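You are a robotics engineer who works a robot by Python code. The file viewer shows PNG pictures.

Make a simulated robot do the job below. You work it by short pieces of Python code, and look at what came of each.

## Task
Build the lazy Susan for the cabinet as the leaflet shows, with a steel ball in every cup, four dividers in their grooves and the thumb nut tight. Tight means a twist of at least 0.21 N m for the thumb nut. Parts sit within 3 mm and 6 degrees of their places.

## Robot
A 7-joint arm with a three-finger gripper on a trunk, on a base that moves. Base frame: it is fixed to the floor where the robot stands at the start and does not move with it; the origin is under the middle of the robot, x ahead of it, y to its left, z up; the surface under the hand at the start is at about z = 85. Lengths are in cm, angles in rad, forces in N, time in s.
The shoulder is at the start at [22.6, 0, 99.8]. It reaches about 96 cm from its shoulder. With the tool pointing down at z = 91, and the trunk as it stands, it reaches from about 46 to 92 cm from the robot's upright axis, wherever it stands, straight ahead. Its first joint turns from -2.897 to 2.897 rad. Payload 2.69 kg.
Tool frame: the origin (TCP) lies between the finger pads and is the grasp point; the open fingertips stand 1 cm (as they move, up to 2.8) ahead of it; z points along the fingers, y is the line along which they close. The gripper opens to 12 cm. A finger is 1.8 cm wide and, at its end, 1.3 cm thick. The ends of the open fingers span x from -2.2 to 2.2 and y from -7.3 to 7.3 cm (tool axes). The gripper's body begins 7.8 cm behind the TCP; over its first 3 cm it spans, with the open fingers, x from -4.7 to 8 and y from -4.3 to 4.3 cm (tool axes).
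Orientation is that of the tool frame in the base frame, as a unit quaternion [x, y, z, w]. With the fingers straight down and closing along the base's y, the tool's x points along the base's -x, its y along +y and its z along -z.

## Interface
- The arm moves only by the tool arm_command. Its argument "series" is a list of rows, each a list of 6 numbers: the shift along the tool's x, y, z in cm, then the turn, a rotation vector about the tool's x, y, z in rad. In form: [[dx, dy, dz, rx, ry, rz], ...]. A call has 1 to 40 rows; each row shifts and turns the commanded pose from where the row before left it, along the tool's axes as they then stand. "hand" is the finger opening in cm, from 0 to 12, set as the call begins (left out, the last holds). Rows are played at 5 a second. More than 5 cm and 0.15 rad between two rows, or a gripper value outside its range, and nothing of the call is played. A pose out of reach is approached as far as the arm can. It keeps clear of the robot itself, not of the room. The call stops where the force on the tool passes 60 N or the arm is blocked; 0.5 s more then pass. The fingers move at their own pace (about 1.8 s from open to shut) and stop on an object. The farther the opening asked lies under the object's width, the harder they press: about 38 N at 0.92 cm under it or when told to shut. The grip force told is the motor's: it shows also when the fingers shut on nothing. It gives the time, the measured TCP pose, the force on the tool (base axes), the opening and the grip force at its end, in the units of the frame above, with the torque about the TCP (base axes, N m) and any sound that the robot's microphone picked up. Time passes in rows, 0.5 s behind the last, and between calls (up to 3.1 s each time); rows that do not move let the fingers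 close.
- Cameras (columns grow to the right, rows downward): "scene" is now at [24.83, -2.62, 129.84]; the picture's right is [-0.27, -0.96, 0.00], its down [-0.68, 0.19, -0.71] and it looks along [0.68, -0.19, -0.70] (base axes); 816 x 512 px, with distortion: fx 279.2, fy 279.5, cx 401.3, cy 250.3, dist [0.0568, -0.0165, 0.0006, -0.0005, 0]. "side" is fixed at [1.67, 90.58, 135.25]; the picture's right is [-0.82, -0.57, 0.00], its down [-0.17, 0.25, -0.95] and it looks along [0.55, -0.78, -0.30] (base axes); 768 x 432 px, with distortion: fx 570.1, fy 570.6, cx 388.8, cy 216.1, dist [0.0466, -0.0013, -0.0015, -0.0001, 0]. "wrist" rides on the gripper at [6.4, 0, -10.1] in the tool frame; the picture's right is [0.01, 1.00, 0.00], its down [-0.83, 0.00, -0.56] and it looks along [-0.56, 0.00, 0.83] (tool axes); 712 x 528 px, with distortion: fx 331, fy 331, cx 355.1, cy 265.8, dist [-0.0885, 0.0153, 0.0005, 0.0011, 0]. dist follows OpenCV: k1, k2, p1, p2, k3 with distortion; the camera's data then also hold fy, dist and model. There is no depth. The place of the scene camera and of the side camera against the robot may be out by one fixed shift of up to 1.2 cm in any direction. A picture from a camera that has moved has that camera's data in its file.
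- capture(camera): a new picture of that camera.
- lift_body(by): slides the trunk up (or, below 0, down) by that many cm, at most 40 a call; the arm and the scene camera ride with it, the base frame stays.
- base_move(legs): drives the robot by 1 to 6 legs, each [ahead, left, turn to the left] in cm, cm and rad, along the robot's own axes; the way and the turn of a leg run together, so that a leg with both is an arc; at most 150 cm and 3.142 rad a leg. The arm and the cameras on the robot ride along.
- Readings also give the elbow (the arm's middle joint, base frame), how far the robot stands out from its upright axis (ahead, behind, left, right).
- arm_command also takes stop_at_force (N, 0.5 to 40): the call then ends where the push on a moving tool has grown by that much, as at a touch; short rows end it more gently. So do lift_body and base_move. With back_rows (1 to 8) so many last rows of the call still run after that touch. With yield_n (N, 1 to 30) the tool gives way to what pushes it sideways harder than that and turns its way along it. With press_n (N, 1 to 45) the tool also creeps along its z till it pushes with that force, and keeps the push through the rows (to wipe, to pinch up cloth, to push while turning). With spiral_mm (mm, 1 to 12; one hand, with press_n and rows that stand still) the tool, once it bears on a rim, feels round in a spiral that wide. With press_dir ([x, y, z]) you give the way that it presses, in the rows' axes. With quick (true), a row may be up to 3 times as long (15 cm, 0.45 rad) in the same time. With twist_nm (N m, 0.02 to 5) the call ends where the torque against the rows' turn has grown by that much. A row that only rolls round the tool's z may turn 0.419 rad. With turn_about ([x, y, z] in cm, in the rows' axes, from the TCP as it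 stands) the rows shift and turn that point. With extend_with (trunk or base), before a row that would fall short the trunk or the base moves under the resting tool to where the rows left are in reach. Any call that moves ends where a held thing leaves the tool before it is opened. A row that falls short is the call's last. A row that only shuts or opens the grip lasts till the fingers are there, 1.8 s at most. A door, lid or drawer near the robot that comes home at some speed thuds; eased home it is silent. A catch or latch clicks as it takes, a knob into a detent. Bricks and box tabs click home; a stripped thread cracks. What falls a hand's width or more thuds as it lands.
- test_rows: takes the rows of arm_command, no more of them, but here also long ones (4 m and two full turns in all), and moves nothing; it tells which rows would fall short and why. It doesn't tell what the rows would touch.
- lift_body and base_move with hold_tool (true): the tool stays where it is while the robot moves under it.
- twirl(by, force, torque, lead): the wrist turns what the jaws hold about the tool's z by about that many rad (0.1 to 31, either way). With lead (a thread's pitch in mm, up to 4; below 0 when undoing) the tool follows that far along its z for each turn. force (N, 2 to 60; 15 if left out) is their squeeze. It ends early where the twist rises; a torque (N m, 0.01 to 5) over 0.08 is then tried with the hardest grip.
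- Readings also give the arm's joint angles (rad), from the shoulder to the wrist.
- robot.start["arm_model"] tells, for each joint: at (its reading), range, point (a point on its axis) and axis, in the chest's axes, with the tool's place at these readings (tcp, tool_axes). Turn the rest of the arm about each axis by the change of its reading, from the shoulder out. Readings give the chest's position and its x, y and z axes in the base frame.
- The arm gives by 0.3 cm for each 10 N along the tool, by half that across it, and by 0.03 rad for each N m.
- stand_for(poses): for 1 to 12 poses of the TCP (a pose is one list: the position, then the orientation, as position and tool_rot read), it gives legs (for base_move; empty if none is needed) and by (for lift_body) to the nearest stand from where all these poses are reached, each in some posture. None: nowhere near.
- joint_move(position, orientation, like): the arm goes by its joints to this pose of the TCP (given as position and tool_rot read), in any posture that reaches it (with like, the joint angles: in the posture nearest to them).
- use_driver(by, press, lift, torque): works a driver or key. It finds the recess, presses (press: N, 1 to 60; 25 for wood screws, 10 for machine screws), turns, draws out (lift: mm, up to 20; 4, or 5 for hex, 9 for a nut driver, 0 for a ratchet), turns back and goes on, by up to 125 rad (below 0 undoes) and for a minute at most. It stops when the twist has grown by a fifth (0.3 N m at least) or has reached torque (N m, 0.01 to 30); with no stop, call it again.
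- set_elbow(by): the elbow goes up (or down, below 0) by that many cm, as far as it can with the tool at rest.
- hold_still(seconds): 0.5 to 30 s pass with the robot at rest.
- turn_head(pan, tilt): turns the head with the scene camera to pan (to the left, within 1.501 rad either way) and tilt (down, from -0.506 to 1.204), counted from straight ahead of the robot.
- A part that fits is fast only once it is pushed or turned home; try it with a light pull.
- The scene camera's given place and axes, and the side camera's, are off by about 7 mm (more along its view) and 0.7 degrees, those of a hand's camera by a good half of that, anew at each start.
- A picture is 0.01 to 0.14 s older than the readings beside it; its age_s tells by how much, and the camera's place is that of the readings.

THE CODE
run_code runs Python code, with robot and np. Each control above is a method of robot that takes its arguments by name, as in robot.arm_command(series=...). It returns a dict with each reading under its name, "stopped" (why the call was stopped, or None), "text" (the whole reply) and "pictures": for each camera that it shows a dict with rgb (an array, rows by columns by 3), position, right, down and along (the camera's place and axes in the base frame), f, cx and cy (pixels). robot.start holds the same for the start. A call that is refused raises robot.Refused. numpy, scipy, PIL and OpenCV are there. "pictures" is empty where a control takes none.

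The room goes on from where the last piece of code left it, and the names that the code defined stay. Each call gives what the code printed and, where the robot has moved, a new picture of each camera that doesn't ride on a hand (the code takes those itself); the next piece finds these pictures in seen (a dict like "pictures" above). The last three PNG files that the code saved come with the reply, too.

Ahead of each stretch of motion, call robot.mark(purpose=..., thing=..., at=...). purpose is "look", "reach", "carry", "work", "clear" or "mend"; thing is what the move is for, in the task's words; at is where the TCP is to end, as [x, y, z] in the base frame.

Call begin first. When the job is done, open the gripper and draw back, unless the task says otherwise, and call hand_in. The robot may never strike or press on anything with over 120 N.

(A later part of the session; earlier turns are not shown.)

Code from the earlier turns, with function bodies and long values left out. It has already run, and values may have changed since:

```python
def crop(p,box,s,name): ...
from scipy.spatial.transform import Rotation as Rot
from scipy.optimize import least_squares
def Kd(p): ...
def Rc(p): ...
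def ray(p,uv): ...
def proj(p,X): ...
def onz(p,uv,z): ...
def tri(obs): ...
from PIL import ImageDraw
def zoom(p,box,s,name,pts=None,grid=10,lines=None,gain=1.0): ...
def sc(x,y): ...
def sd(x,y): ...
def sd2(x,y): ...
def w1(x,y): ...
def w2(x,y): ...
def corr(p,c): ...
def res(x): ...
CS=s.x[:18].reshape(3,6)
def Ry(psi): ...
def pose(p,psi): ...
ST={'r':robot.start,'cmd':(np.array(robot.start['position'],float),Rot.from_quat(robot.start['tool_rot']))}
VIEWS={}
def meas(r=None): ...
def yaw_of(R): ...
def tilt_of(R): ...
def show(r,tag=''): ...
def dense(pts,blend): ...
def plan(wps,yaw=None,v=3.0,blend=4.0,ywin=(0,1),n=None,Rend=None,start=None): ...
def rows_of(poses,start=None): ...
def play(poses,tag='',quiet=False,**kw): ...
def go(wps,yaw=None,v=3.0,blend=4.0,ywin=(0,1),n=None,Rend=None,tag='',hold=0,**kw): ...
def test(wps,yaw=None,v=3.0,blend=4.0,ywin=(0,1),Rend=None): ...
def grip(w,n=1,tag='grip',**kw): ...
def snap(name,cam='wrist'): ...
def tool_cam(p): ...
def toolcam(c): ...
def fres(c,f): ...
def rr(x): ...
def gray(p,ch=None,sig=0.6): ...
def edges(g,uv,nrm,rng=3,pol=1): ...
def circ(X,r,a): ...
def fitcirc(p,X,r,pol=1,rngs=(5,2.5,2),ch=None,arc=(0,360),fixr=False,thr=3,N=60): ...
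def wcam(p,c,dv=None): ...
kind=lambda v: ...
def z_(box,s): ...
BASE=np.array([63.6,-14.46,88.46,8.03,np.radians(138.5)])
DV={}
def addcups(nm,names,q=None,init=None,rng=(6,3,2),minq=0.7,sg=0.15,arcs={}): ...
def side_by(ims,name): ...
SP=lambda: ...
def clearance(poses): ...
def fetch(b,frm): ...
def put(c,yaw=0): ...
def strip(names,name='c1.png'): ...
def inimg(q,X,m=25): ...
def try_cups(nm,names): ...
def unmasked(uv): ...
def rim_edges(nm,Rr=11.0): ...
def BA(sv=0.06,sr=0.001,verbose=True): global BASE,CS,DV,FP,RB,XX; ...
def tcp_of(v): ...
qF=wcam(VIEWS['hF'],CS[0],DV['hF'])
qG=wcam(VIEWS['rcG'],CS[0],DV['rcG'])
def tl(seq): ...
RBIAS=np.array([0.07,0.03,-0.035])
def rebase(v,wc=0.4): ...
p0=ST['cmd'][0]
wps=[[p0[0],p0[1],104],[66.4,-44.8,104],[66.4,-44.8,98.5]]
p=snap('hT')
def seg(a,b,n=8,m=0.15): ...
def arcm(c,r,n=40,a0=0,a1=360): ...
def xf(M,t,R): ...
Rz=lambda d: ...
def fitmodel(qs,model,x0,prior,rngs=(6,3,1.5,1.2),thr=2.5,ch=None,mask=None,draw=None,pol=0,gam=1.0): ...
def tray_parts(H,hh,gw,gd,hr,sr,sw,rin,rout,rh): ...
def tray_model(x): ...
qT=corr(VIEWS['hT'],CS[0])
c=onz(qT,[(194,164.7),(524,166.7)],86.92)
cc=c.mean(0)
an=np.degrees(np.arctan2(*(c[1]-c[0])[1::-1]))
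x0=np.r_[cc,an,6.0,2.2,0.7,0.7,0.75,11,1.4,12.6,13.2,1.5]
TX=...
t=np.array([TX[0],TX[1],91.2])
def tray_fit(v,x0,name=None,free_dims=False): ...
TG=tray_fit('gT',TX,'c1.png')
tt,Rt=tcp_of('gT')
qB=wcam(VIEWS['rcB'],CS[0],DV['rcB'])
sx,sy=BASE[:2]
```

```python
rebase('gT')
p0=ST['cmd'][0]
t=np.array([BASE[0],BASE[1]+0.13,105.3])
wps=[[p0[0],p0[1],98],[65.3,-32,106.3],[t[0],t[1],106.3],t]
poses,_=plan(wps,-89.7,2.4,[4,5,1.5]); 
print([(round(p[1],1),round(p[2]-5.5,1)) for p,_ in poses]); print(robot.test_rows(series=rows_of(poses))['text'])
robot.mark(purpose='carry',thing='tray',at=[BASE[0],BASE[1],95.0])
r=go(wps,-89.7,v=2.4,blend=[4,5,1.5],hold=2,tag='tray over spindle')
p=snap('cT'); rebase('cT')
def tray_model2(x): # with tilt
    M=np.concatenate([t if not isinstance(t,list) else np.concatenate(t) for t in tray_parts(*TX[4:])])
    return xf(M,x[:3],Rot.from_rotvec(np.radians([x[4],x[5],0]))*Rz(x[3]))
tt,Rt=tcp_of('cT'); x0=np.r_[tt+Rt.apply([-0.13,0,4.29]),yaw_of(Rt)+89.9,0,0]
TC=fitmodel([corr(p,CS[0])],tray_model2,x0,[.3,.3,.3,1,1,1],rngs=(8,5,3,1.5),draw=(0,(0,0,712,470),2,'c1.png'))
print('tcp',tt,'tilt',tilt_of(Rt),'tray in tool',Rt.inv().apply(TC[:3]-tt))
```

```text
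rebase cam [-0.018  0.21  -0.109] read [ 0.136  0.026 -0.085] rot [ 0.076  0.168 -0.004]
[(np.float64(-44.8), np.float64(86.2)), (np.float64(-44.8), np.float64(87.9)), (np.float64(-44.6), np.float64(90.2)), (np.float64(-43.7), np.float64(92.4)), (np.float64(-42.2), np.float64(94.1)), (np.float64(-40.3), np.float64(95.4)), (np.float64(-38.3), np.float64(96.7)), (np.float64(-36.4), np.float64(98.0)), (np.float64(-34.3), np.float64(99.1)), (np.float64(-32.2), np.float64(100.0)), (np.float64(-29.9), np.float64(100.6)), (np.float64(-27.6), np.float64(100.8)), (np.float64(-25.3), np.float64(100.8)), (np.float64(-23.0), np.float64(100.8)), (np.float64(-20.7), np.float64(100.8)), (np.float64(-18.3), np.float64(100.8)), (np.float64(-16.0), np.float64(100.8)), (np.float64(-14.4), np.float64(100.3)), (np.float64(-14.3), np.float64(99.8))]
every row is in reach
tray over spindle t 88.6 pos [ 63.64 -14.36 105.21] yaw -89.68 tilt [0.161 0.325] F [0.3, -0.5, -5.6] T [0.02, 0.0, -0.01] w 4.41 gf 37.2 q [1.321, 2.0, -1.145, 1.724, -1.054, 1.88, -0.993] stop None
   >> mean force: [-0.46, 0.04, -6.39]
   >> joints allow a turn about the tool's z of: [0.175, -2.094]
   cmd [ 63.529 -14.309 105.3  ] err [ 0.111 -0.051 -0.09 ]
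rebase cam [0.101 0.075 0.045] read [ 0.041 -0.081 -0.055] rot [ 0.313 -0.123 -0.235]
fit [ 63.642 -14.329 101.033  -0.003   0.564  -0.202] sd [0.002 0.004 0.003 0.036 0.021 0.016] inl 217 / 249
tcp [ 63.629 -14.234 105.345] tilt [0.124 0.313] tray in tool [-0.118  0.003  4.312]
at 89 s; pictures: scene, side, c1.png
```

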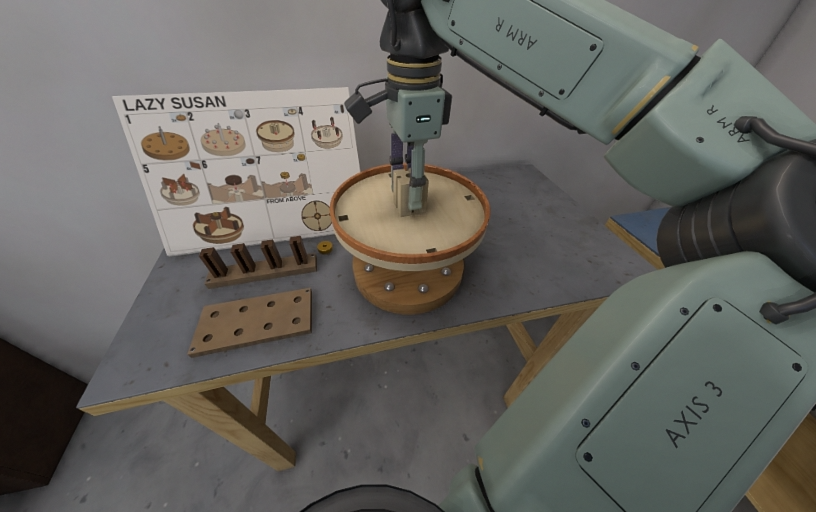

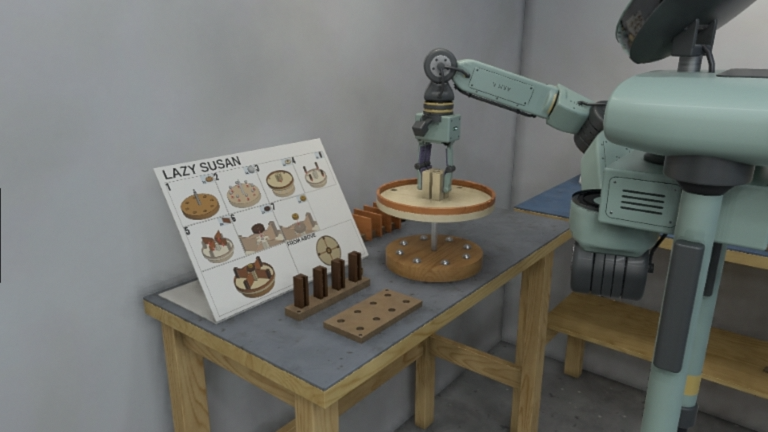

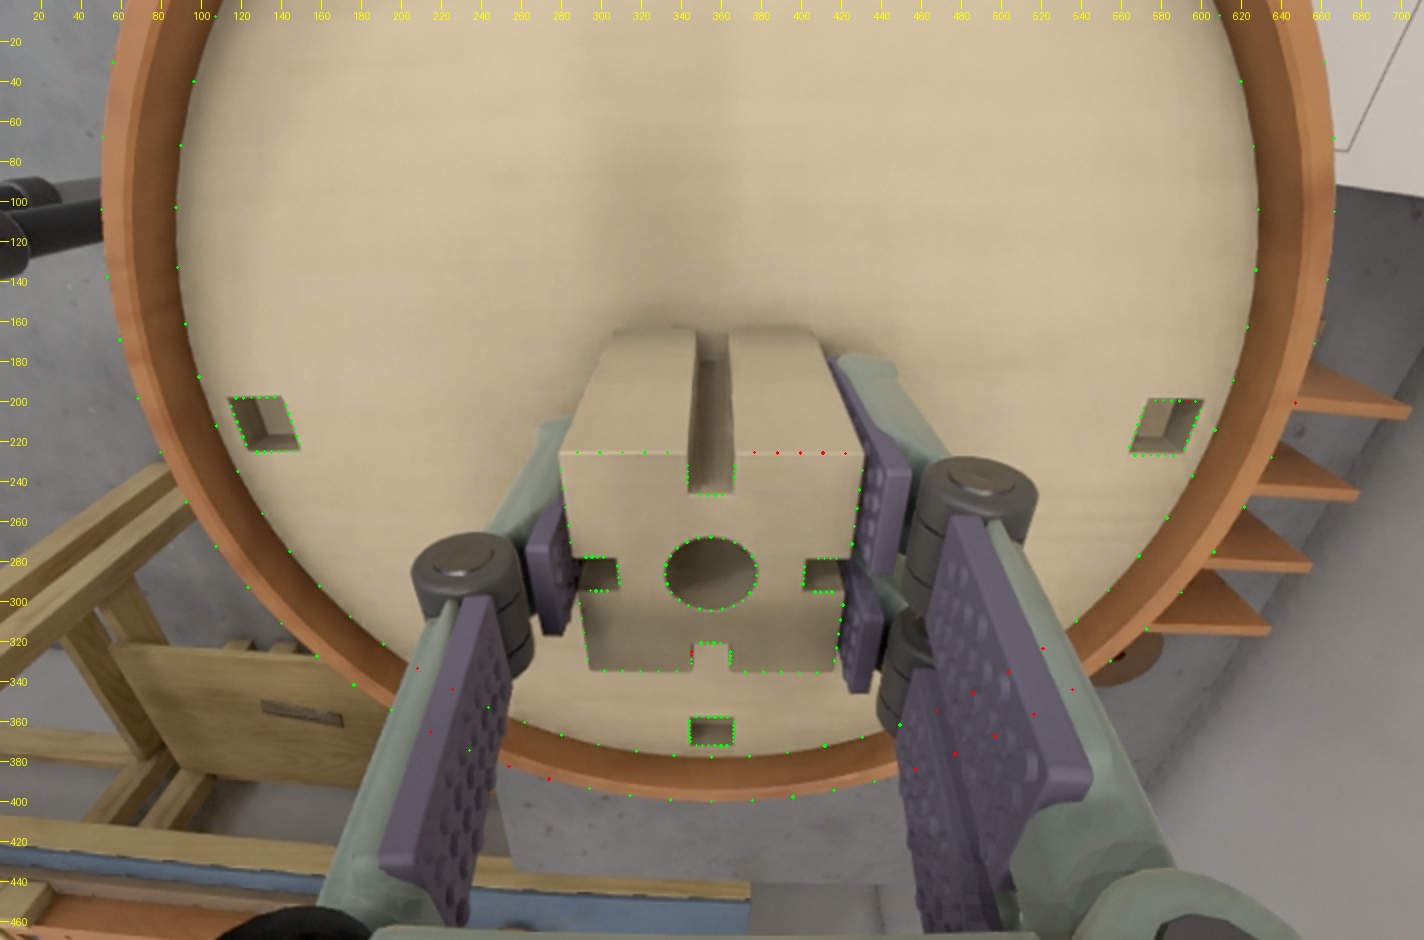

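```python
p0,Rn=ST['cmd']; print(p0,yaw_of(Rn))
xy=np.array([BASE[0],BASE[1]+0.12]); Rv=Rot.from_rotvec(np.radians([-0.1,0,0]))*Ry(-89.7)
zs=np.r_[np.linspace(p0[2],103.0,6)[1:],np.arange(102.8,101.7,-0.2),np.arange(101.3,95.7,-0.5),np.arange(95.6,94.3,-0.12)]
poses=[(np.r_[xy,z],Rv) for z in zs]; print(len(poses))
r=play(poses,'tray down',stop_at_force=5)
snap('dT'); zoom(VIEWS['dT'],(0,0,712,528),2,'c1.png',grid=50)
```

```text
[ 63.573 -14.306 105.3  ] -89.86180356295823
34
tray down t 95.1 pos [ 63.59 -14.4   95.22] yaw -89.84 tilt [0. 0.] F [-0.4, -0.9, -4.4] T [0.08, -0.01, 0.0] w 4.41 gf 37.2 q [1.354, 1.869, -1.272, 1.909, -1.187, 1.74, -0.941] stop stopped in row 30: the force on the tool changed by as much as was asked; the commanded pose now lies on the row's line, as far along as the tool got
   >> joints allow a turn about the tool's z of: [0.873, -2.094]
   >> stopped in row 30: the force on the tool changed by as much as was asked; the commanded pose now lies on the row's line, as far along as the tool got
   cmd [ 63.59 -14.4   95.22] err [0. 0. 0.]
at 95 s; pictures: scene, side, c1.png
```

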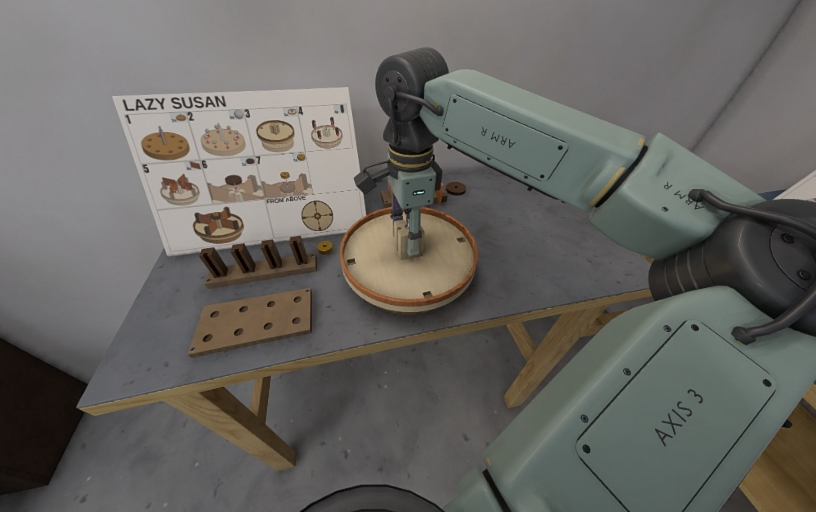

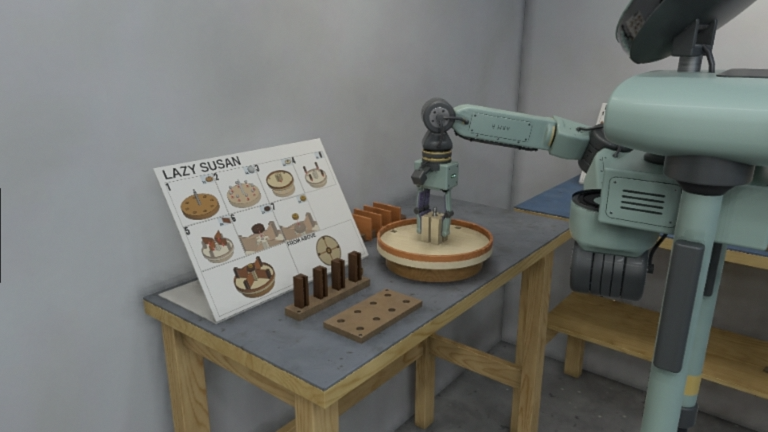

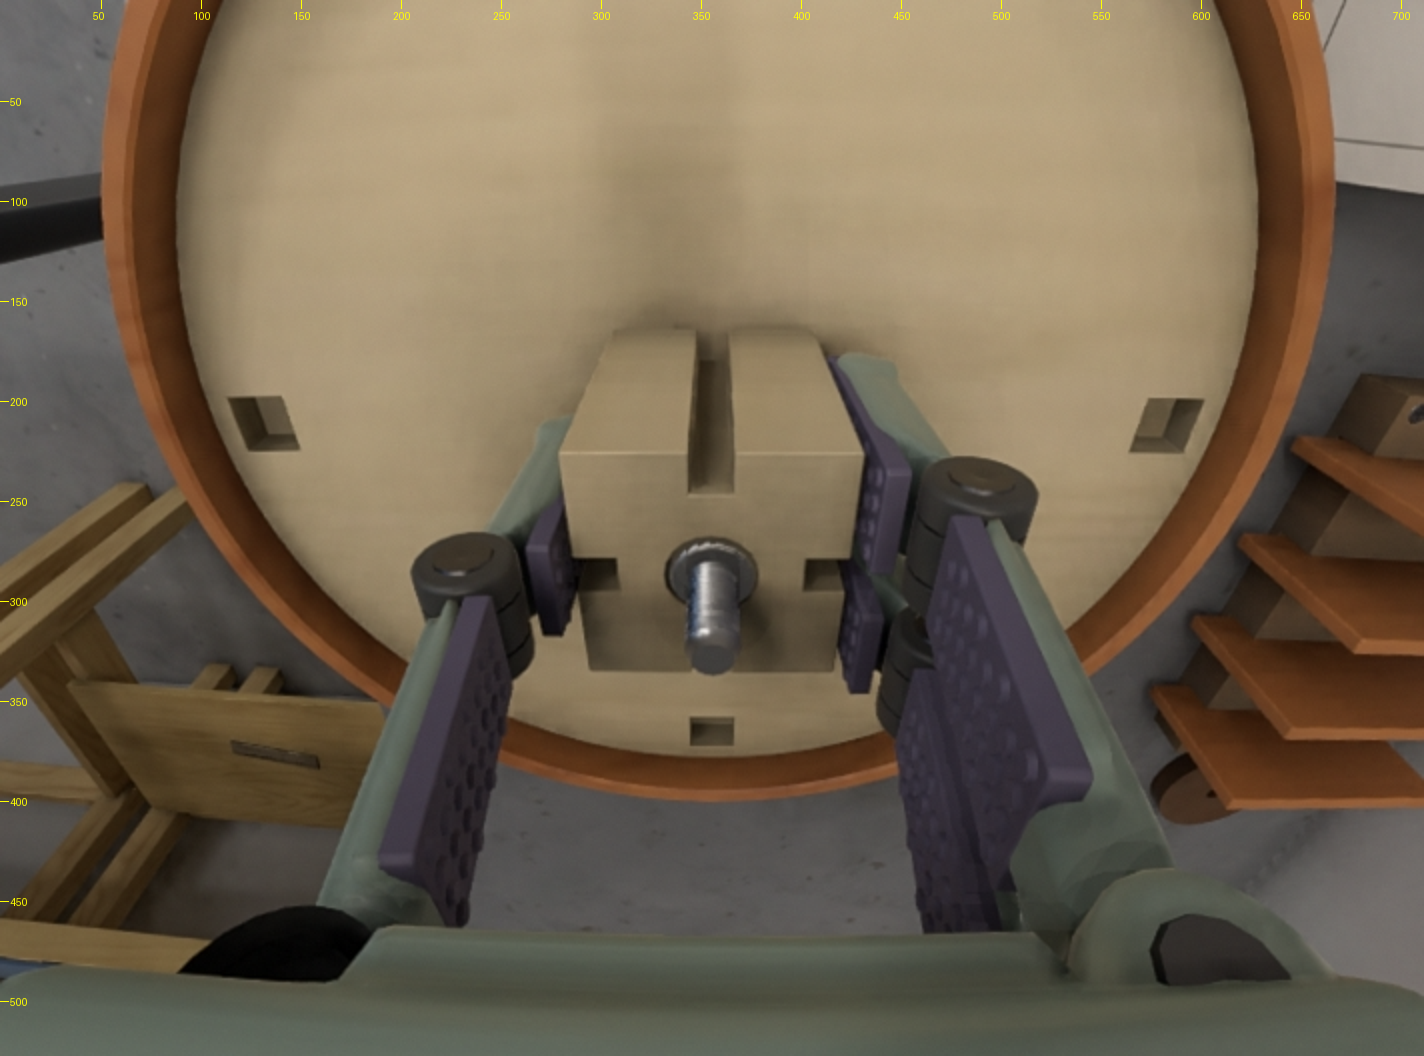

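```python
ST['cmd']=(np.r_[xy,95.24],Rv)
r=play([(np.r_[xy,95.12],Rv)]*3,'seat')
robot.mark(purpose='clear',thing='tray',at=[xy[0],xy[1],95.1])
r=grip(5.6,n=1); snap('rT')
TR=fitmodel([corr(VIEWS['rT'],CS[0])],tray_model2,np.r_[BASE[:2],90.9,0.1,0,0],[.3,.3,.3,1,1,1],rngs=(8,5,3,1.5))
cam=lambda v:wcam(VIEWS[v],CS[kind(v)],DV.get(v))
qw,qh=cam('w0'),cam('h0')
print(tri([(qw,w1(104,1058)),(qh,(318.3,398))]),tri([(qw,w1(105,1149)),(qh,(318.5,411))]),tri([(qw,w1(218,1150)),(qh,(346,411.7))]),tri([(qw,w1(157,886)),(qh,(324.7,330.6))]))
zoom(VIEWS['h0'],(300,310,440,430),8,'c1.png',gain=1.6)
zoom(VIEWS['rcB'],(510,280,712,440),6,'c2.png',gain=1.6)
zoom(VIEWS['ab6'],(290,330,410,470),8,'c3.png',gain=1.8)
```

```text
seat t 95.8 pos [ 63.62 -14.39  95.21] yaw -89.84 tilt [0. 0.] F [0.3, -0.3, -3.1] T [0.14, 0.03, 0.0] w 4.41 gf 37.6 q [1.354, 1.869, -1.272, 1.908, -1.187, 1.74, -0.941] stop None
   >> mean force: [-0.24, 0.21, -2.94]
   >> joints allow a turn about the tool's z of: [0.873, -2.094]
   cmd [ 63.529 -14.319  95.12 ] err [ 0.091 -0.071  0.09 ]
grip t 96.6 pos [ 63.65 -14.39  95.11] yaw -89.84 tilt [0. 0.] F [-0.4, 0.1, -0.2] T [-0.01, 0.0, -0.01] w 5.57 gf 0.0 q [1.356, 1.868, -1.274, 1.909, -1.189, 1.738, -0.942] stop None
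   >> mean force: [0.09, -0.27, -0.62]
   >> joints allow a turn about the tool's z of: [0.873, -2.094]
   cmd [ 63.529 -14.319  95.12 ] err [ 0.121 -0.071 -0.01 ]
fit [ 63.562 -14.498  90.852   0.045   0.131  -0.046] sd [0.002 0.004 0.003 0.034 0.021 0.017] inl 200 / 242
(array([68.892,  5.275, 93.438]), [array([-0.8,  0.2]), array([ 1.2, -0.5])]) (array([71.19 ,  4.992, 92.966]), [array([ 0.2, -0.1]), array([-0.3,  0.1])]) (array([71.257,  6.967, 92.925]), [array([-0.3,  0.1]), array([ 0.5, -0.2])]) (array([69.201,  5.085, 87.054]), [array([ 0.1, -0. ]), array([-0.1,  0. ])])
at 97 s; pictures: scene, side, c1.png, c2.png, c3.png
```

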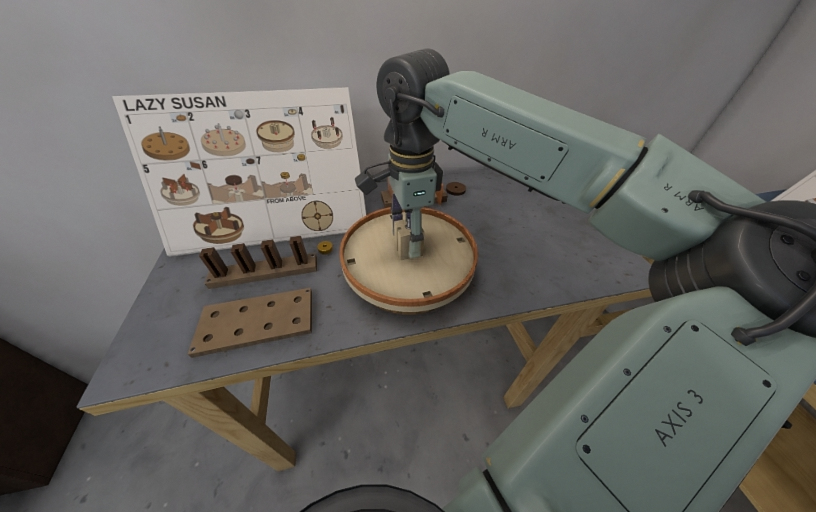

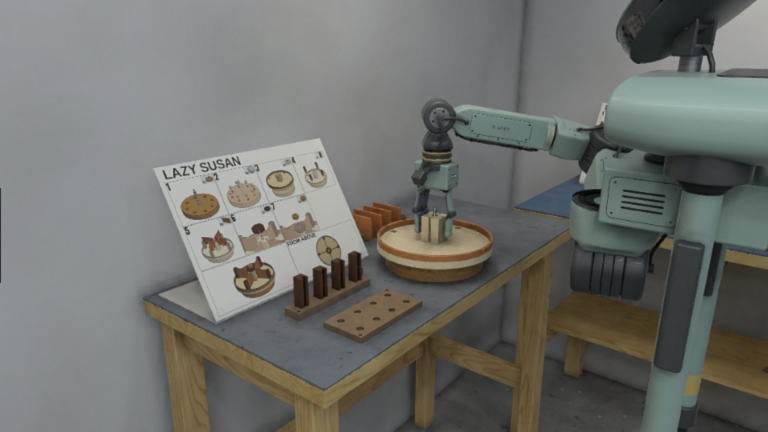

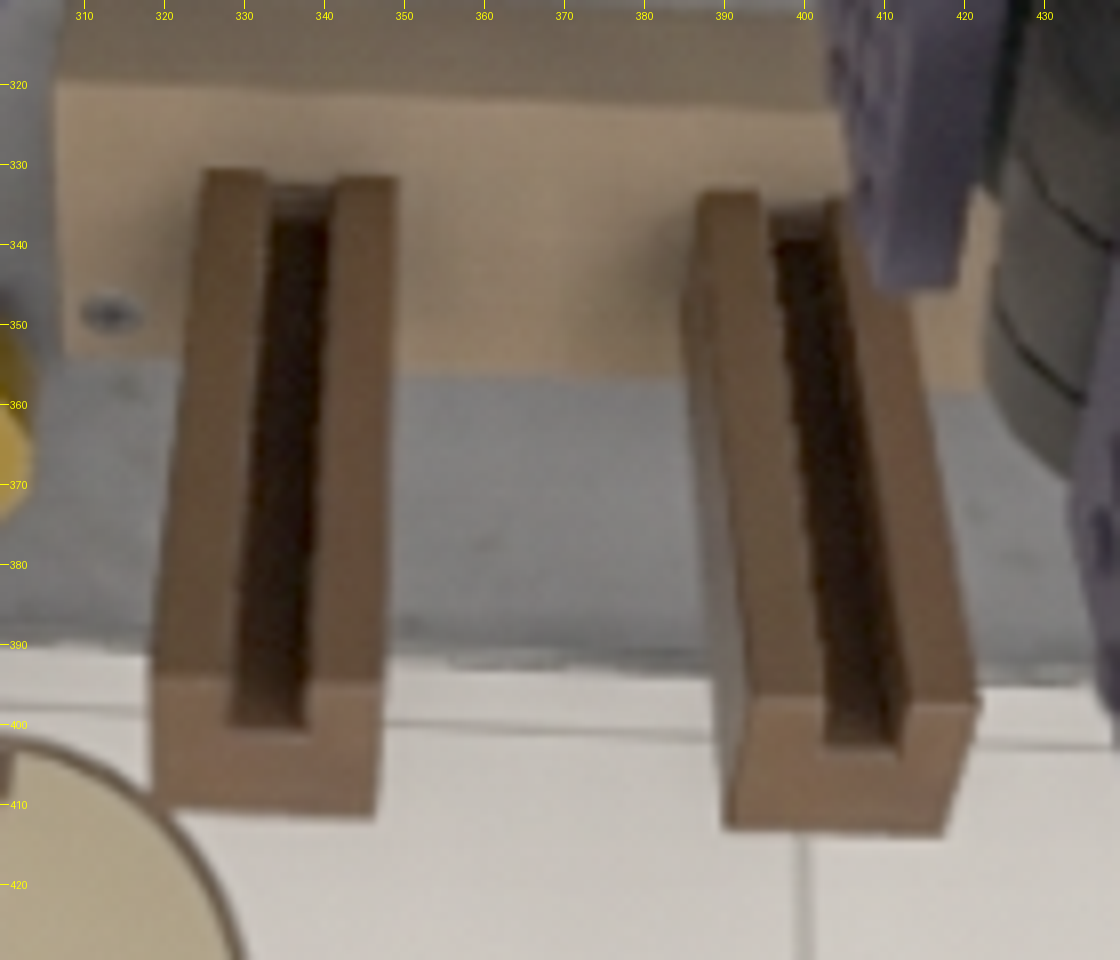

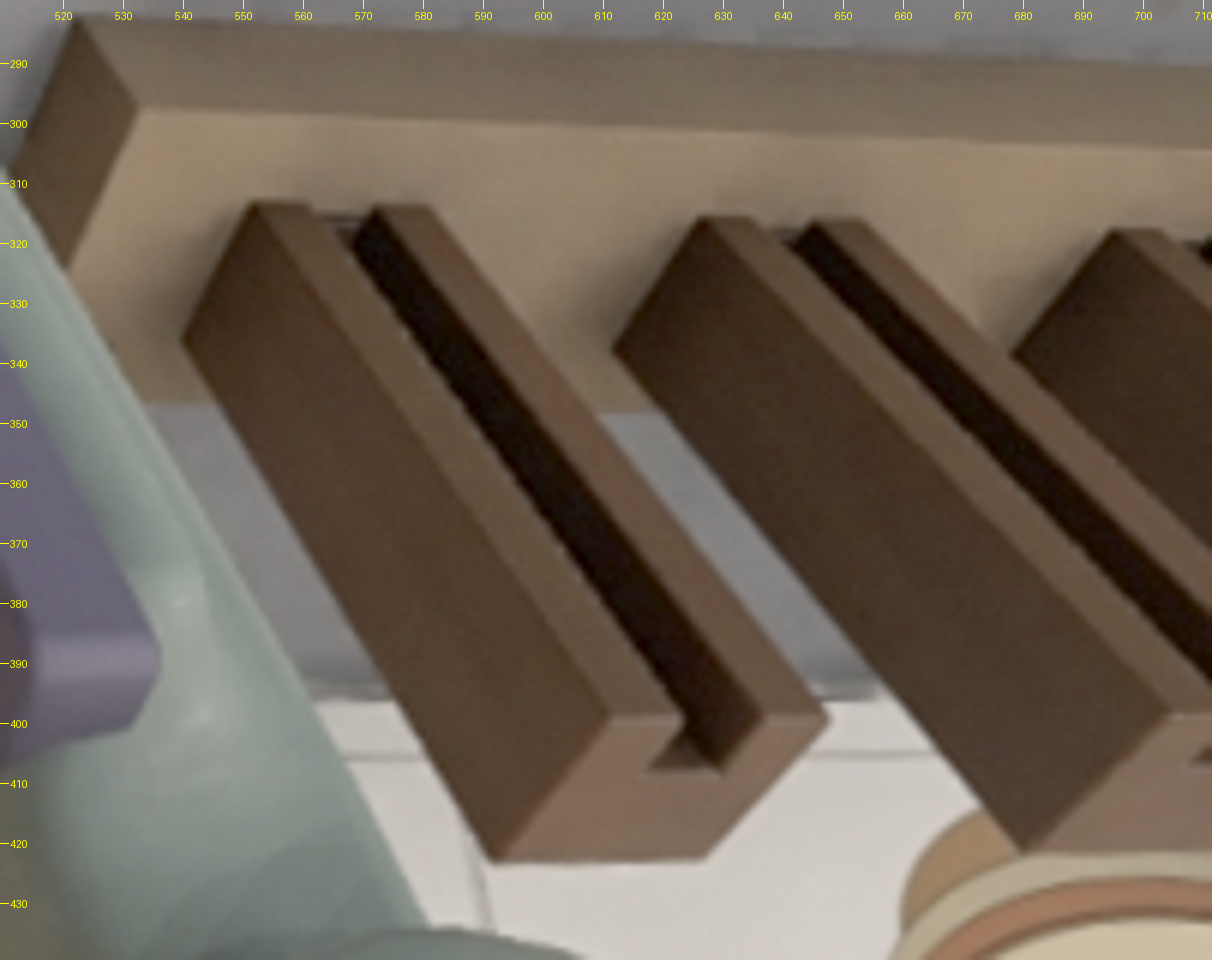

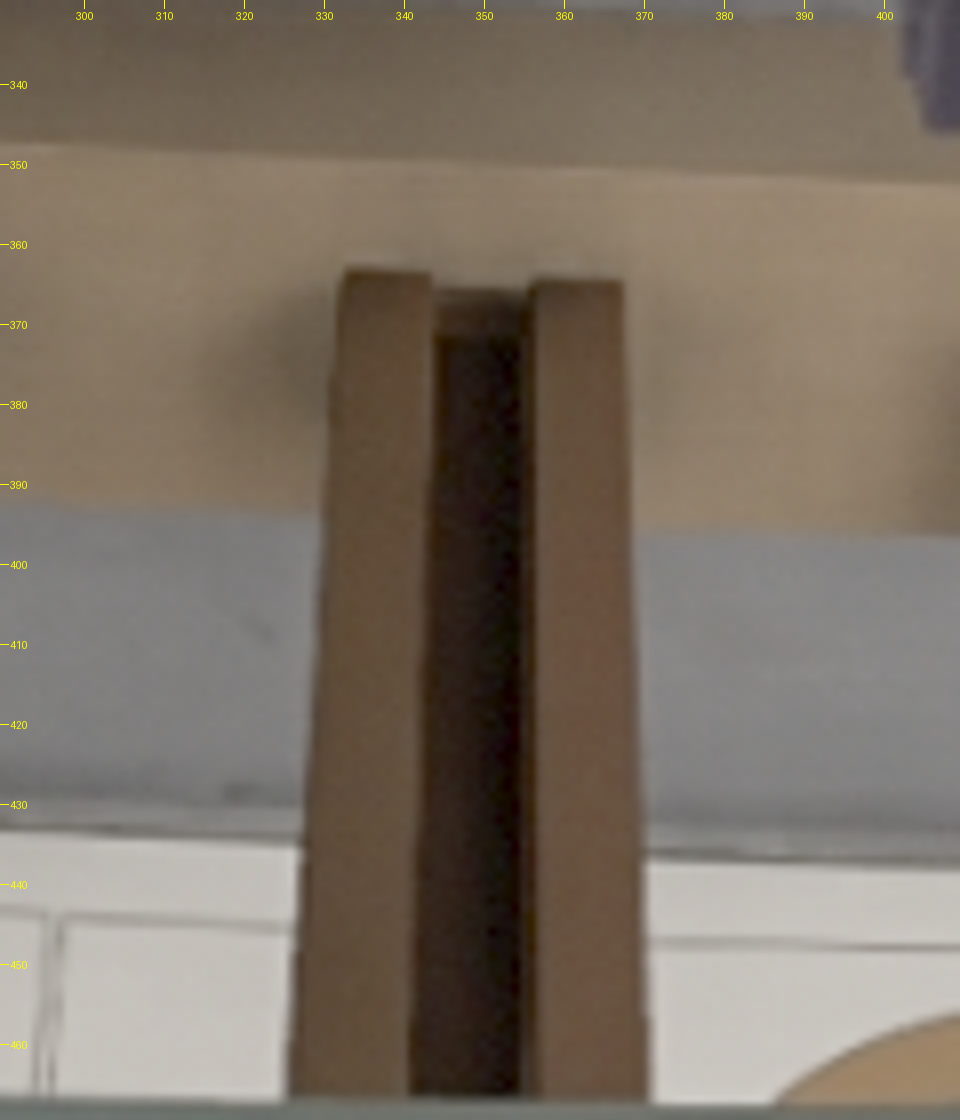

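```python
def post_edges(w=2.0,d=2.0,H=6.0,gw=0.7,gd=0.7,vert=True):
    a=d/2;b=w/2;g=gw/2
    L=[seg([a,-b,H],[a,b,H],8),seg([-a,-b,H],[a,-b,H],6),seg([-a,b,H],[a,b,H],6),seg([-a,-b,H],[-a,-g,H],3,.25),seg([-a,g,H],[-a,b,H],3,.25),seg([-a+gd,-g,H],[-a+gd,g,H],3,.3),
       seg([-a,-b,0],[-a,-g,0],3,.25),seg([-a,g,0],[-a,b,0],3,.25)]
    if vert: L+=[seg([-a,y,0],[-a,y,H],8,.08) for y in (-b,-g,g,b)]
    return np.concatenate(L)
def rack_model(x): return np.concatenate([xf(post_edges(*x[5:10])+np.r_[0,i*x[4],0,0,0,0],x[:3],Rz(x[3])) for i in range(4)])
qs=[cam('w0'),cam('h0'),cam('rcB'),cam('ab6'),cam('ab4')]
PX=fitmodel(qs,rack_model,[70.25,6.0,86.96,-2.7,4.5,2,2,6,.7,.7],[.2,.2,.1,1,.1,.1,.1,.2,.1,.1],rngs=(4,2.5,1.5),gam=1.5,mask=lambda j,uv,M:(unmasked(uv)|(j==0))&(uv[:,1]<460),draw=(0,(265,230,450,310),7,'c1.png'))
POST=[PX[:3]+Rz(PX[3]).apply([0,i*PX[4],0]) for i in range(4)]; print(np.array(POST))
```

```text
fit [70.185  6.057 87.099 -3.1    4.579  1.943  1.912  5.936  0.655  0.651] sd [0.008 0.003 0.01  0.056 0.004 0.007 0.014 0.012 0.009 0.02 ] inl 282 / 421
[[70.185  6.057 87.099]
 [70.432 10.629 87.099]
 [70.68  15.201 87.099]
 [70.927 19.774 87.099]]
at 97 s; pictures: c1.png
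```

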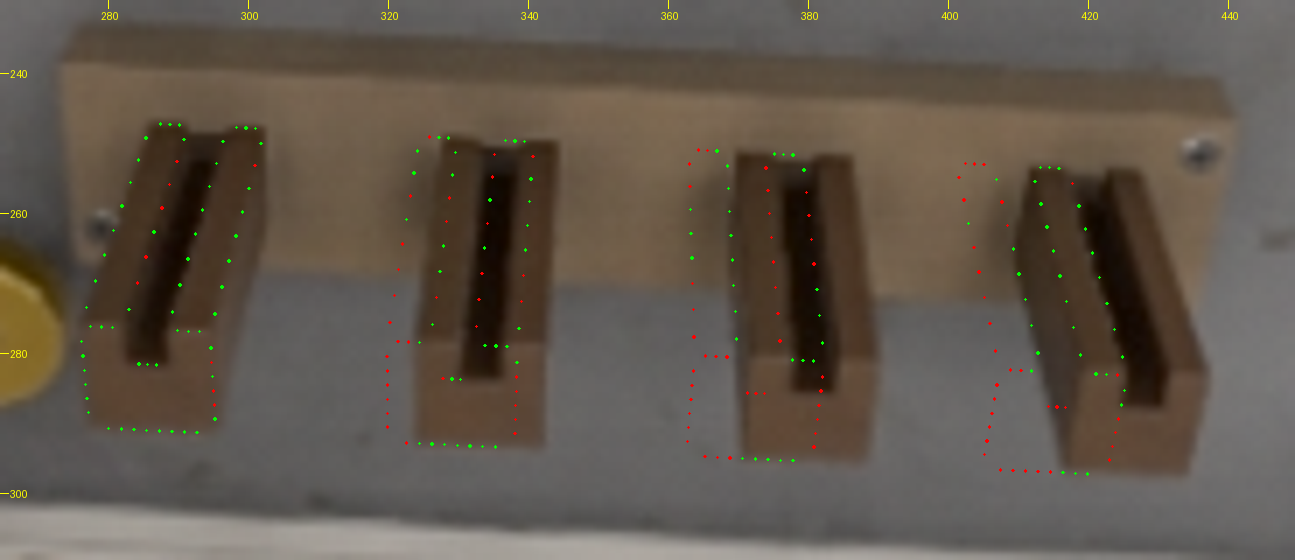

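```python
PX=fitmodel(qs,rack_model,[70.2,6.03,87.0,-2.9,5.0,2,2,6,.7,.7],[.2,.2,.1,1,.1,.1,.1,.2,.1,.1],rngs=(3,2,1.5),gam=1.5,mask=lambda j,uv,M:(unmasked(uv)|(j==0))&(uv[:,1]<460),draw=(0,(265,230,450,310),7,'c1.png'))
POST=[PX[:3]+Rz(PX[3]).apply([0,i*PX[4],0]) for i in range(4)]; print(np.array(POST))
```

```text
fit [70.193  6.057 87.091 -2.947  4.999  1.958  1.917  5.94   0.655  0.617] sd [0.007 0.003 0.01  0.039 0.003 0.006 0.012 0.012 0.007 0.016] inl 451 / 590
[[70.193  6.057 87.091]
 [70.45  11.05  87.091]
 [70.707 16.042 87.091]
 [70.964 21.034 87.091]]
at 97 s; pictures: c1.png
```

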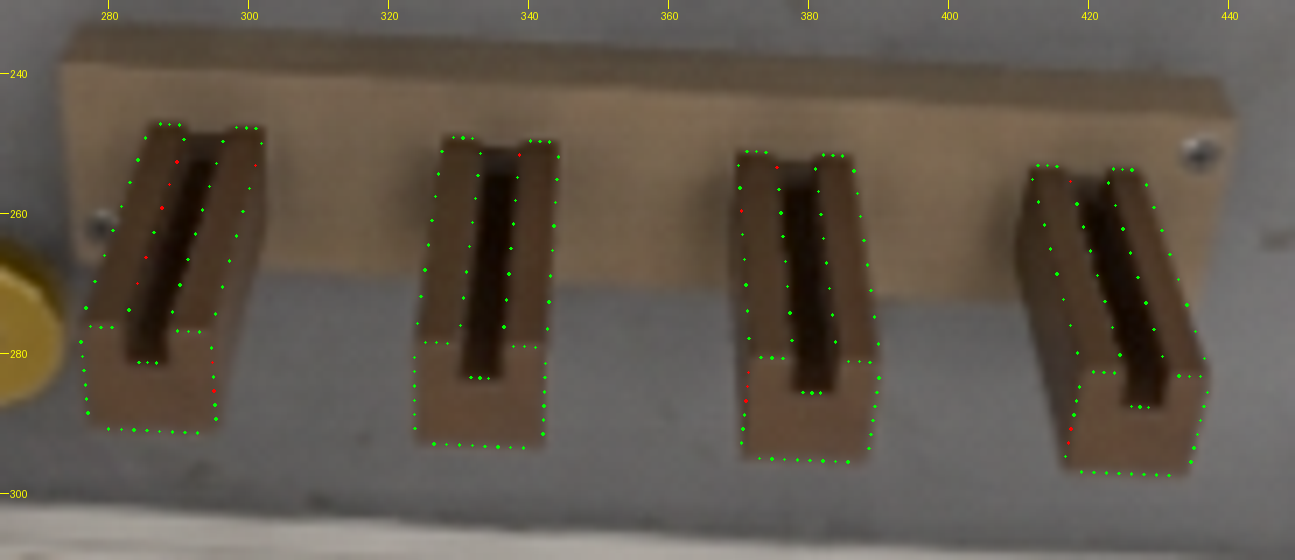

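```python
rebase('rT')
p0=ST['cmd'][0]; t=np.r_[POST[0][:2],92.1]; yw=PX[3]-90
wps=[[p0[0],p0[1],103.5],[t[0],t[1],101.5],t]
test(wps,yw,v=2.8,blend=[2,4])
robot.mark(purpose='reach',thing='post',at=t.tolist())
r=go(wps,yw,v=2.8,blend=[2,4],hold=2,tag='to post0')
p=snap('aP0'); rebase('aP0')
def post_all(w=1.97,d=1.95,H=5.96,gw=0.68,gd=0.65,face=0):
    """edges seen from the side 'face' (deg: where the camera stands, 180 = groove side)"""
    a=d/2;b=w/2;g=gw/2
    L=[seg([a,-b,H],[a,b,H],8),seg([-a,-b,H],[a,-b,H],8),seg([-a,b,H],[a,b,H],8),seg([-a,-b,H],[-a,-g,H],4,.25),seg([-a,g,H],[-a,b,H],4,.25),seg([-a+gd,-g,H],[-a+gd,g,H],4,.3),seg([-a,-g,H],[-a+gd,-g,H],3,.3),seg([-a,g,H],[-a+gd,g,H],3,.3)]
    if face==180: L+=[seg([-a,-b,0],[-a,-g,0],6,.25),seg([-a,g,0],[-a,b,0],6,.25)]+[seg([-a,y,0],[-a,y,H],10,.06) for y in (-b,-g,g,b)]
    if face==90: L+=[seg([-a,b,0],[a,b,0],12)]+[seg([x,b,0],[x,b,H],10,.06) for x in (-a,a)]
    if face==0: L+=[seg([a,-b,0],[a,b,0],12)]+[seg([a,y,0],[a,y,H],10,.06) for y in (-b,b)]
    return np.concatenate(L)
def pose6(x): return x[:3],Rot.from_rotvec(np.radians([x[4],x[5],0]))*Rz(x[3])
def post_fit(v,x0,face,name=None,rngs=(6,3,1.5),pr=[.2,.2,.1,1,.7,.7]):
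    M=post_all(face=face); q=cam(v)
    x=fitmodel([q],lambda x:xf(M,*pose6(x)),x0,pr,rngs=rngs,gam=1.5,thr=2,draw=(0,(280,130,440,330),5,name) if name else None)
    tt,Rt=tcp_of(v); P_,R_=pose6(x); print('  post foot in tool',Rt.inv().apply(P_-tt),'axis',np.degrees(Rt.inv().apply(R_.apply([0,0,-1]))[:2]),'yaw rel',x[3]-yaw_of(Rt))
    return x
x=post_fit('aP0',np.r_[POST[0],PX[3],0,0],90,'c1.png')
```

```text
rebase cam [ 0.007 -0.161 -0.057] read [ 0.051 -0.101  0.025] rot [-0.014  0.017 -0.219]
16 every row is in reach
to post0 t 100.3 pos [70.25  6.07 91.97] yaw -92.92 tilt [ 0.162 -0.004] F [-0.2, 0.3, 0.6] T [0.01, -0.03, -0.01] w 5.57 gf 0.0 q [0.824, 1.915, -1.431, 1.792, -1.208, 1.627, -0.518] stop None
   >> mean force: [-0.01, 0.21, 0.2]
   >> joints allow a turn about the tool's z of: [3.491, -2.443]
   cmd [70.193  6.057 92.1  ] err [ 0.057  0.013 -0.13 ]
rebase cam [-0.037  0.035 -0.001] read [-0.013 -0.017 -0.095] rot [-0.089 -0.099 -0.029]
fit [70.227  6.189 87.055 -3.149 -0.176  0.095] sd [0.011 0.011 0.03  0.368 0.151 0.115] inl 55 / 71
  post foot in tool [0.107 0.058 5.045] axis [-0.097 -0.189] yaw rel 89.82743201422032
at 100 s; pictures: scene, side, c1.png
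```

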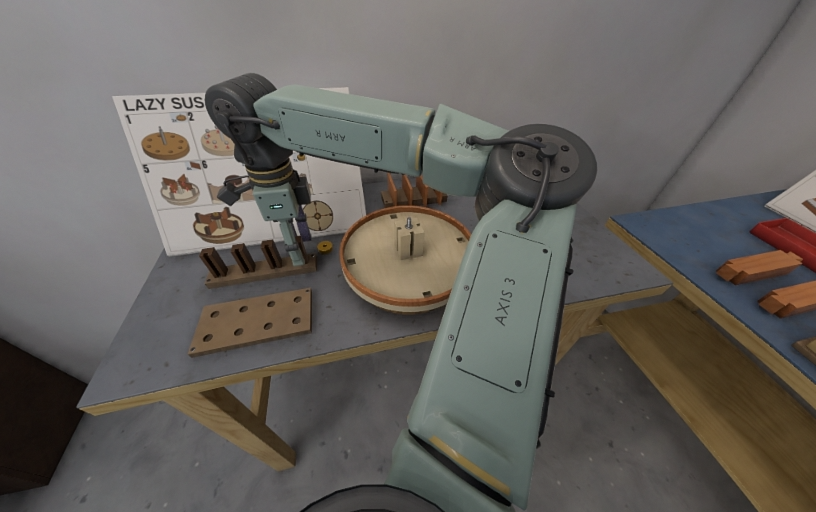

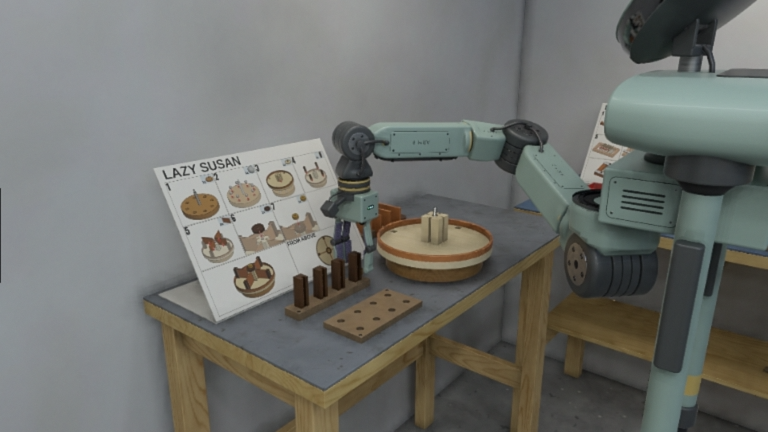

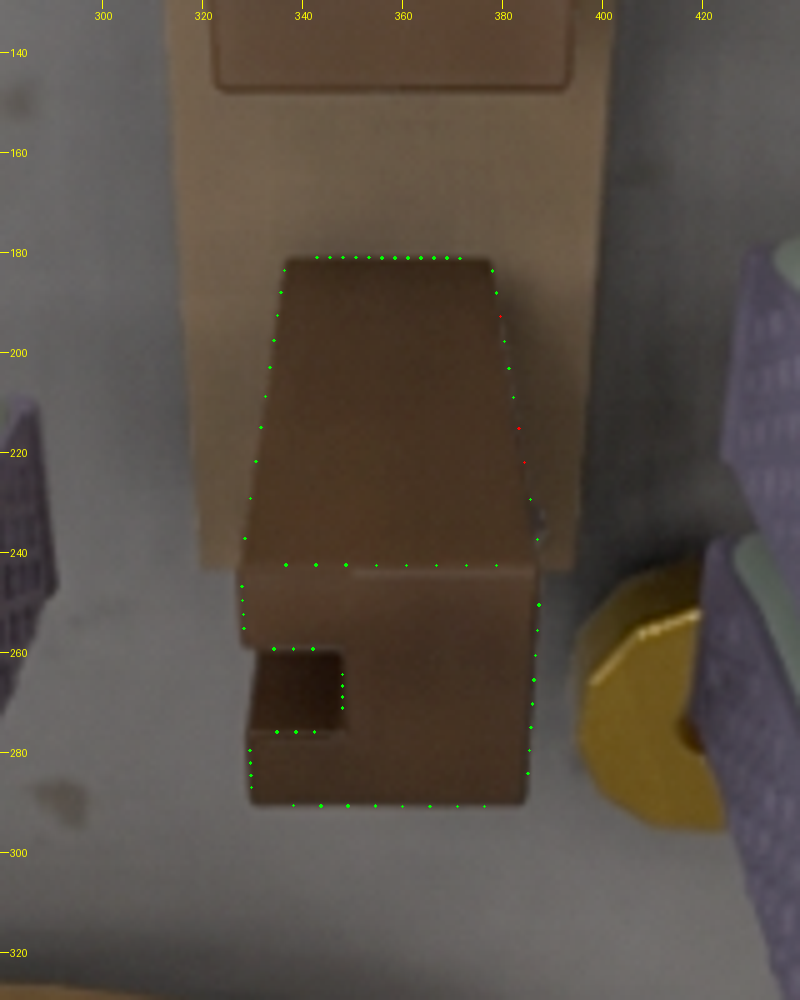

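```python
r=grip(1.0,n=2); snap('gP0')
x=post_fit('gP0',x,90)
def foot_in_tool(v,x):
    tt,Rt=tcp_of(v); P_,R_=pose6(x); return Rt.inv().apply(P_-tt),Rt.inv()*R_
FT=foot_in_tool('gP0',x)
TRAY=np.r_[BASE[:2],90.87,TR[3],0,0]; SR=11.16
def socket(th): return TRAY[:3]+Rz(TRAY[3]+th).apply([SR,0,0])
p0=ST['cmd'][0]; yw=TRAY[3]
t=socket(90)+[0,0,1.5]-Ry(yw).apply(FT[0])
wps=[[p0[0],p0[1],100.0],[t[0],t[1],100.3],t]
poses,y1=plan(wps,yw,2.2,[2.5,1.5],(0.25,0.85),start=(p0+[0,0,1.0],ST['cmd'][1]))
poses=[(p0+[0,0,d],ST['cmd'][1]) for d in (0.15,0.5,1.0)]+poses
poses+=[poses[-1]]*2
print(len(poses),robot.test_rows(series=rows_of(poses))['text'])
robot.mark(purpose='carry',thing='post',at=(t-[0,0,1.5]).tolist())
r=play(poses,'post0 over socket'); ST['yaw']=y1
p=snap('hP0'); rebase('hP0')
tt,Rt=tcp_of('hP0'); Pw=tt+Rt.apply(FT[0]); 
x=post_fit('hP0',np.r_[Pw,yaw_of(Rt)+90,0,0],90,'c1.png')
TRn=fitmodel([cam('hP0')],tray_model2,TRAY,[.2,.2,.15,1,.3,.3],rngs=(6,3,1.5),mask=lambda j,uv,M:unmasked(uv),draw=(0,(0,0,712,470),2,'c2.png'))
zoom(robot.capture(camera='side')['pictures']['side'],(370,150,470,260),9,'c3.png')
```

```text
grip t 101.7 pos [70.25  6.07 91.98] yaw -92.92 tilt [ 0.162 -0.004] F [-0.2, -0.5, 0.4] T [-0.02, 0.02, 0.01] w 1.99 gf 34.2 q [0.824, 1.915, -1.431, 1.792, -1.208, 1.627, -0.518] stop None
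   >> mean force: [0.12, 0.11, 0.06]
   >> joints allow a turn about the tool's z of: [3.491, -2.443]
   cmd [70.177  6.064 92.074] err [ 0.073  0.006 -0.094]
fit [70.174  6.184 87.029 -3.644 -0.046  0.165] sd [0.013 0.012 0.03  0.418 0.13  0.139] inl 54 / 66
  post foot in tool [ 0.095 -0.008  5.078] axis [ 0.012 -0.278] yaw rel 89.33108054130204
23 every row is in reach
post0 over socket t 106.4 pos [63.68 -3.28 97.39] yaw 0.00 tilt [ 0.    -0.115] F [0.8, 0.1, -0.2] T [0.0, 0.02, 0.01] w 1.99 gf 34.8 q [1.117, 1.857, -1.183, 1.948, -1.154, 1.805, -2.204] stop None
   >> mean force: [0.07, -0.25, -0.45]
   >> joints allow a turn about the tool's z of: [1.571, -0.873]
   cmd [63.615 -3.271 97.448] err [ 0.065 -0.009 -0.058]
rebase cam [ 0.083 -0.027 -0.157] read [-0.005 -0.039 -0.023] rot [-0.162 -0.101 -0.034]
fit [63.35  -3.254 92.294 90.266  0.255  2.033] sd [0.01  0.012 0.026 0.423 0.118 0.123] inl 54 / 65
  post foot in tool [0.357 0.058 4.996] axis [2.134 0.417] yaw rel 90.25422068892004
fit [ 63.655 -14.589  90.851   0.246   0.013   0.334] sd [0.008 0.007 0.008 0.051 0.051 0.043] inl 141 / 167
at 106 s; pictures: scene, side, c1.png, c2.png, c3.png
```

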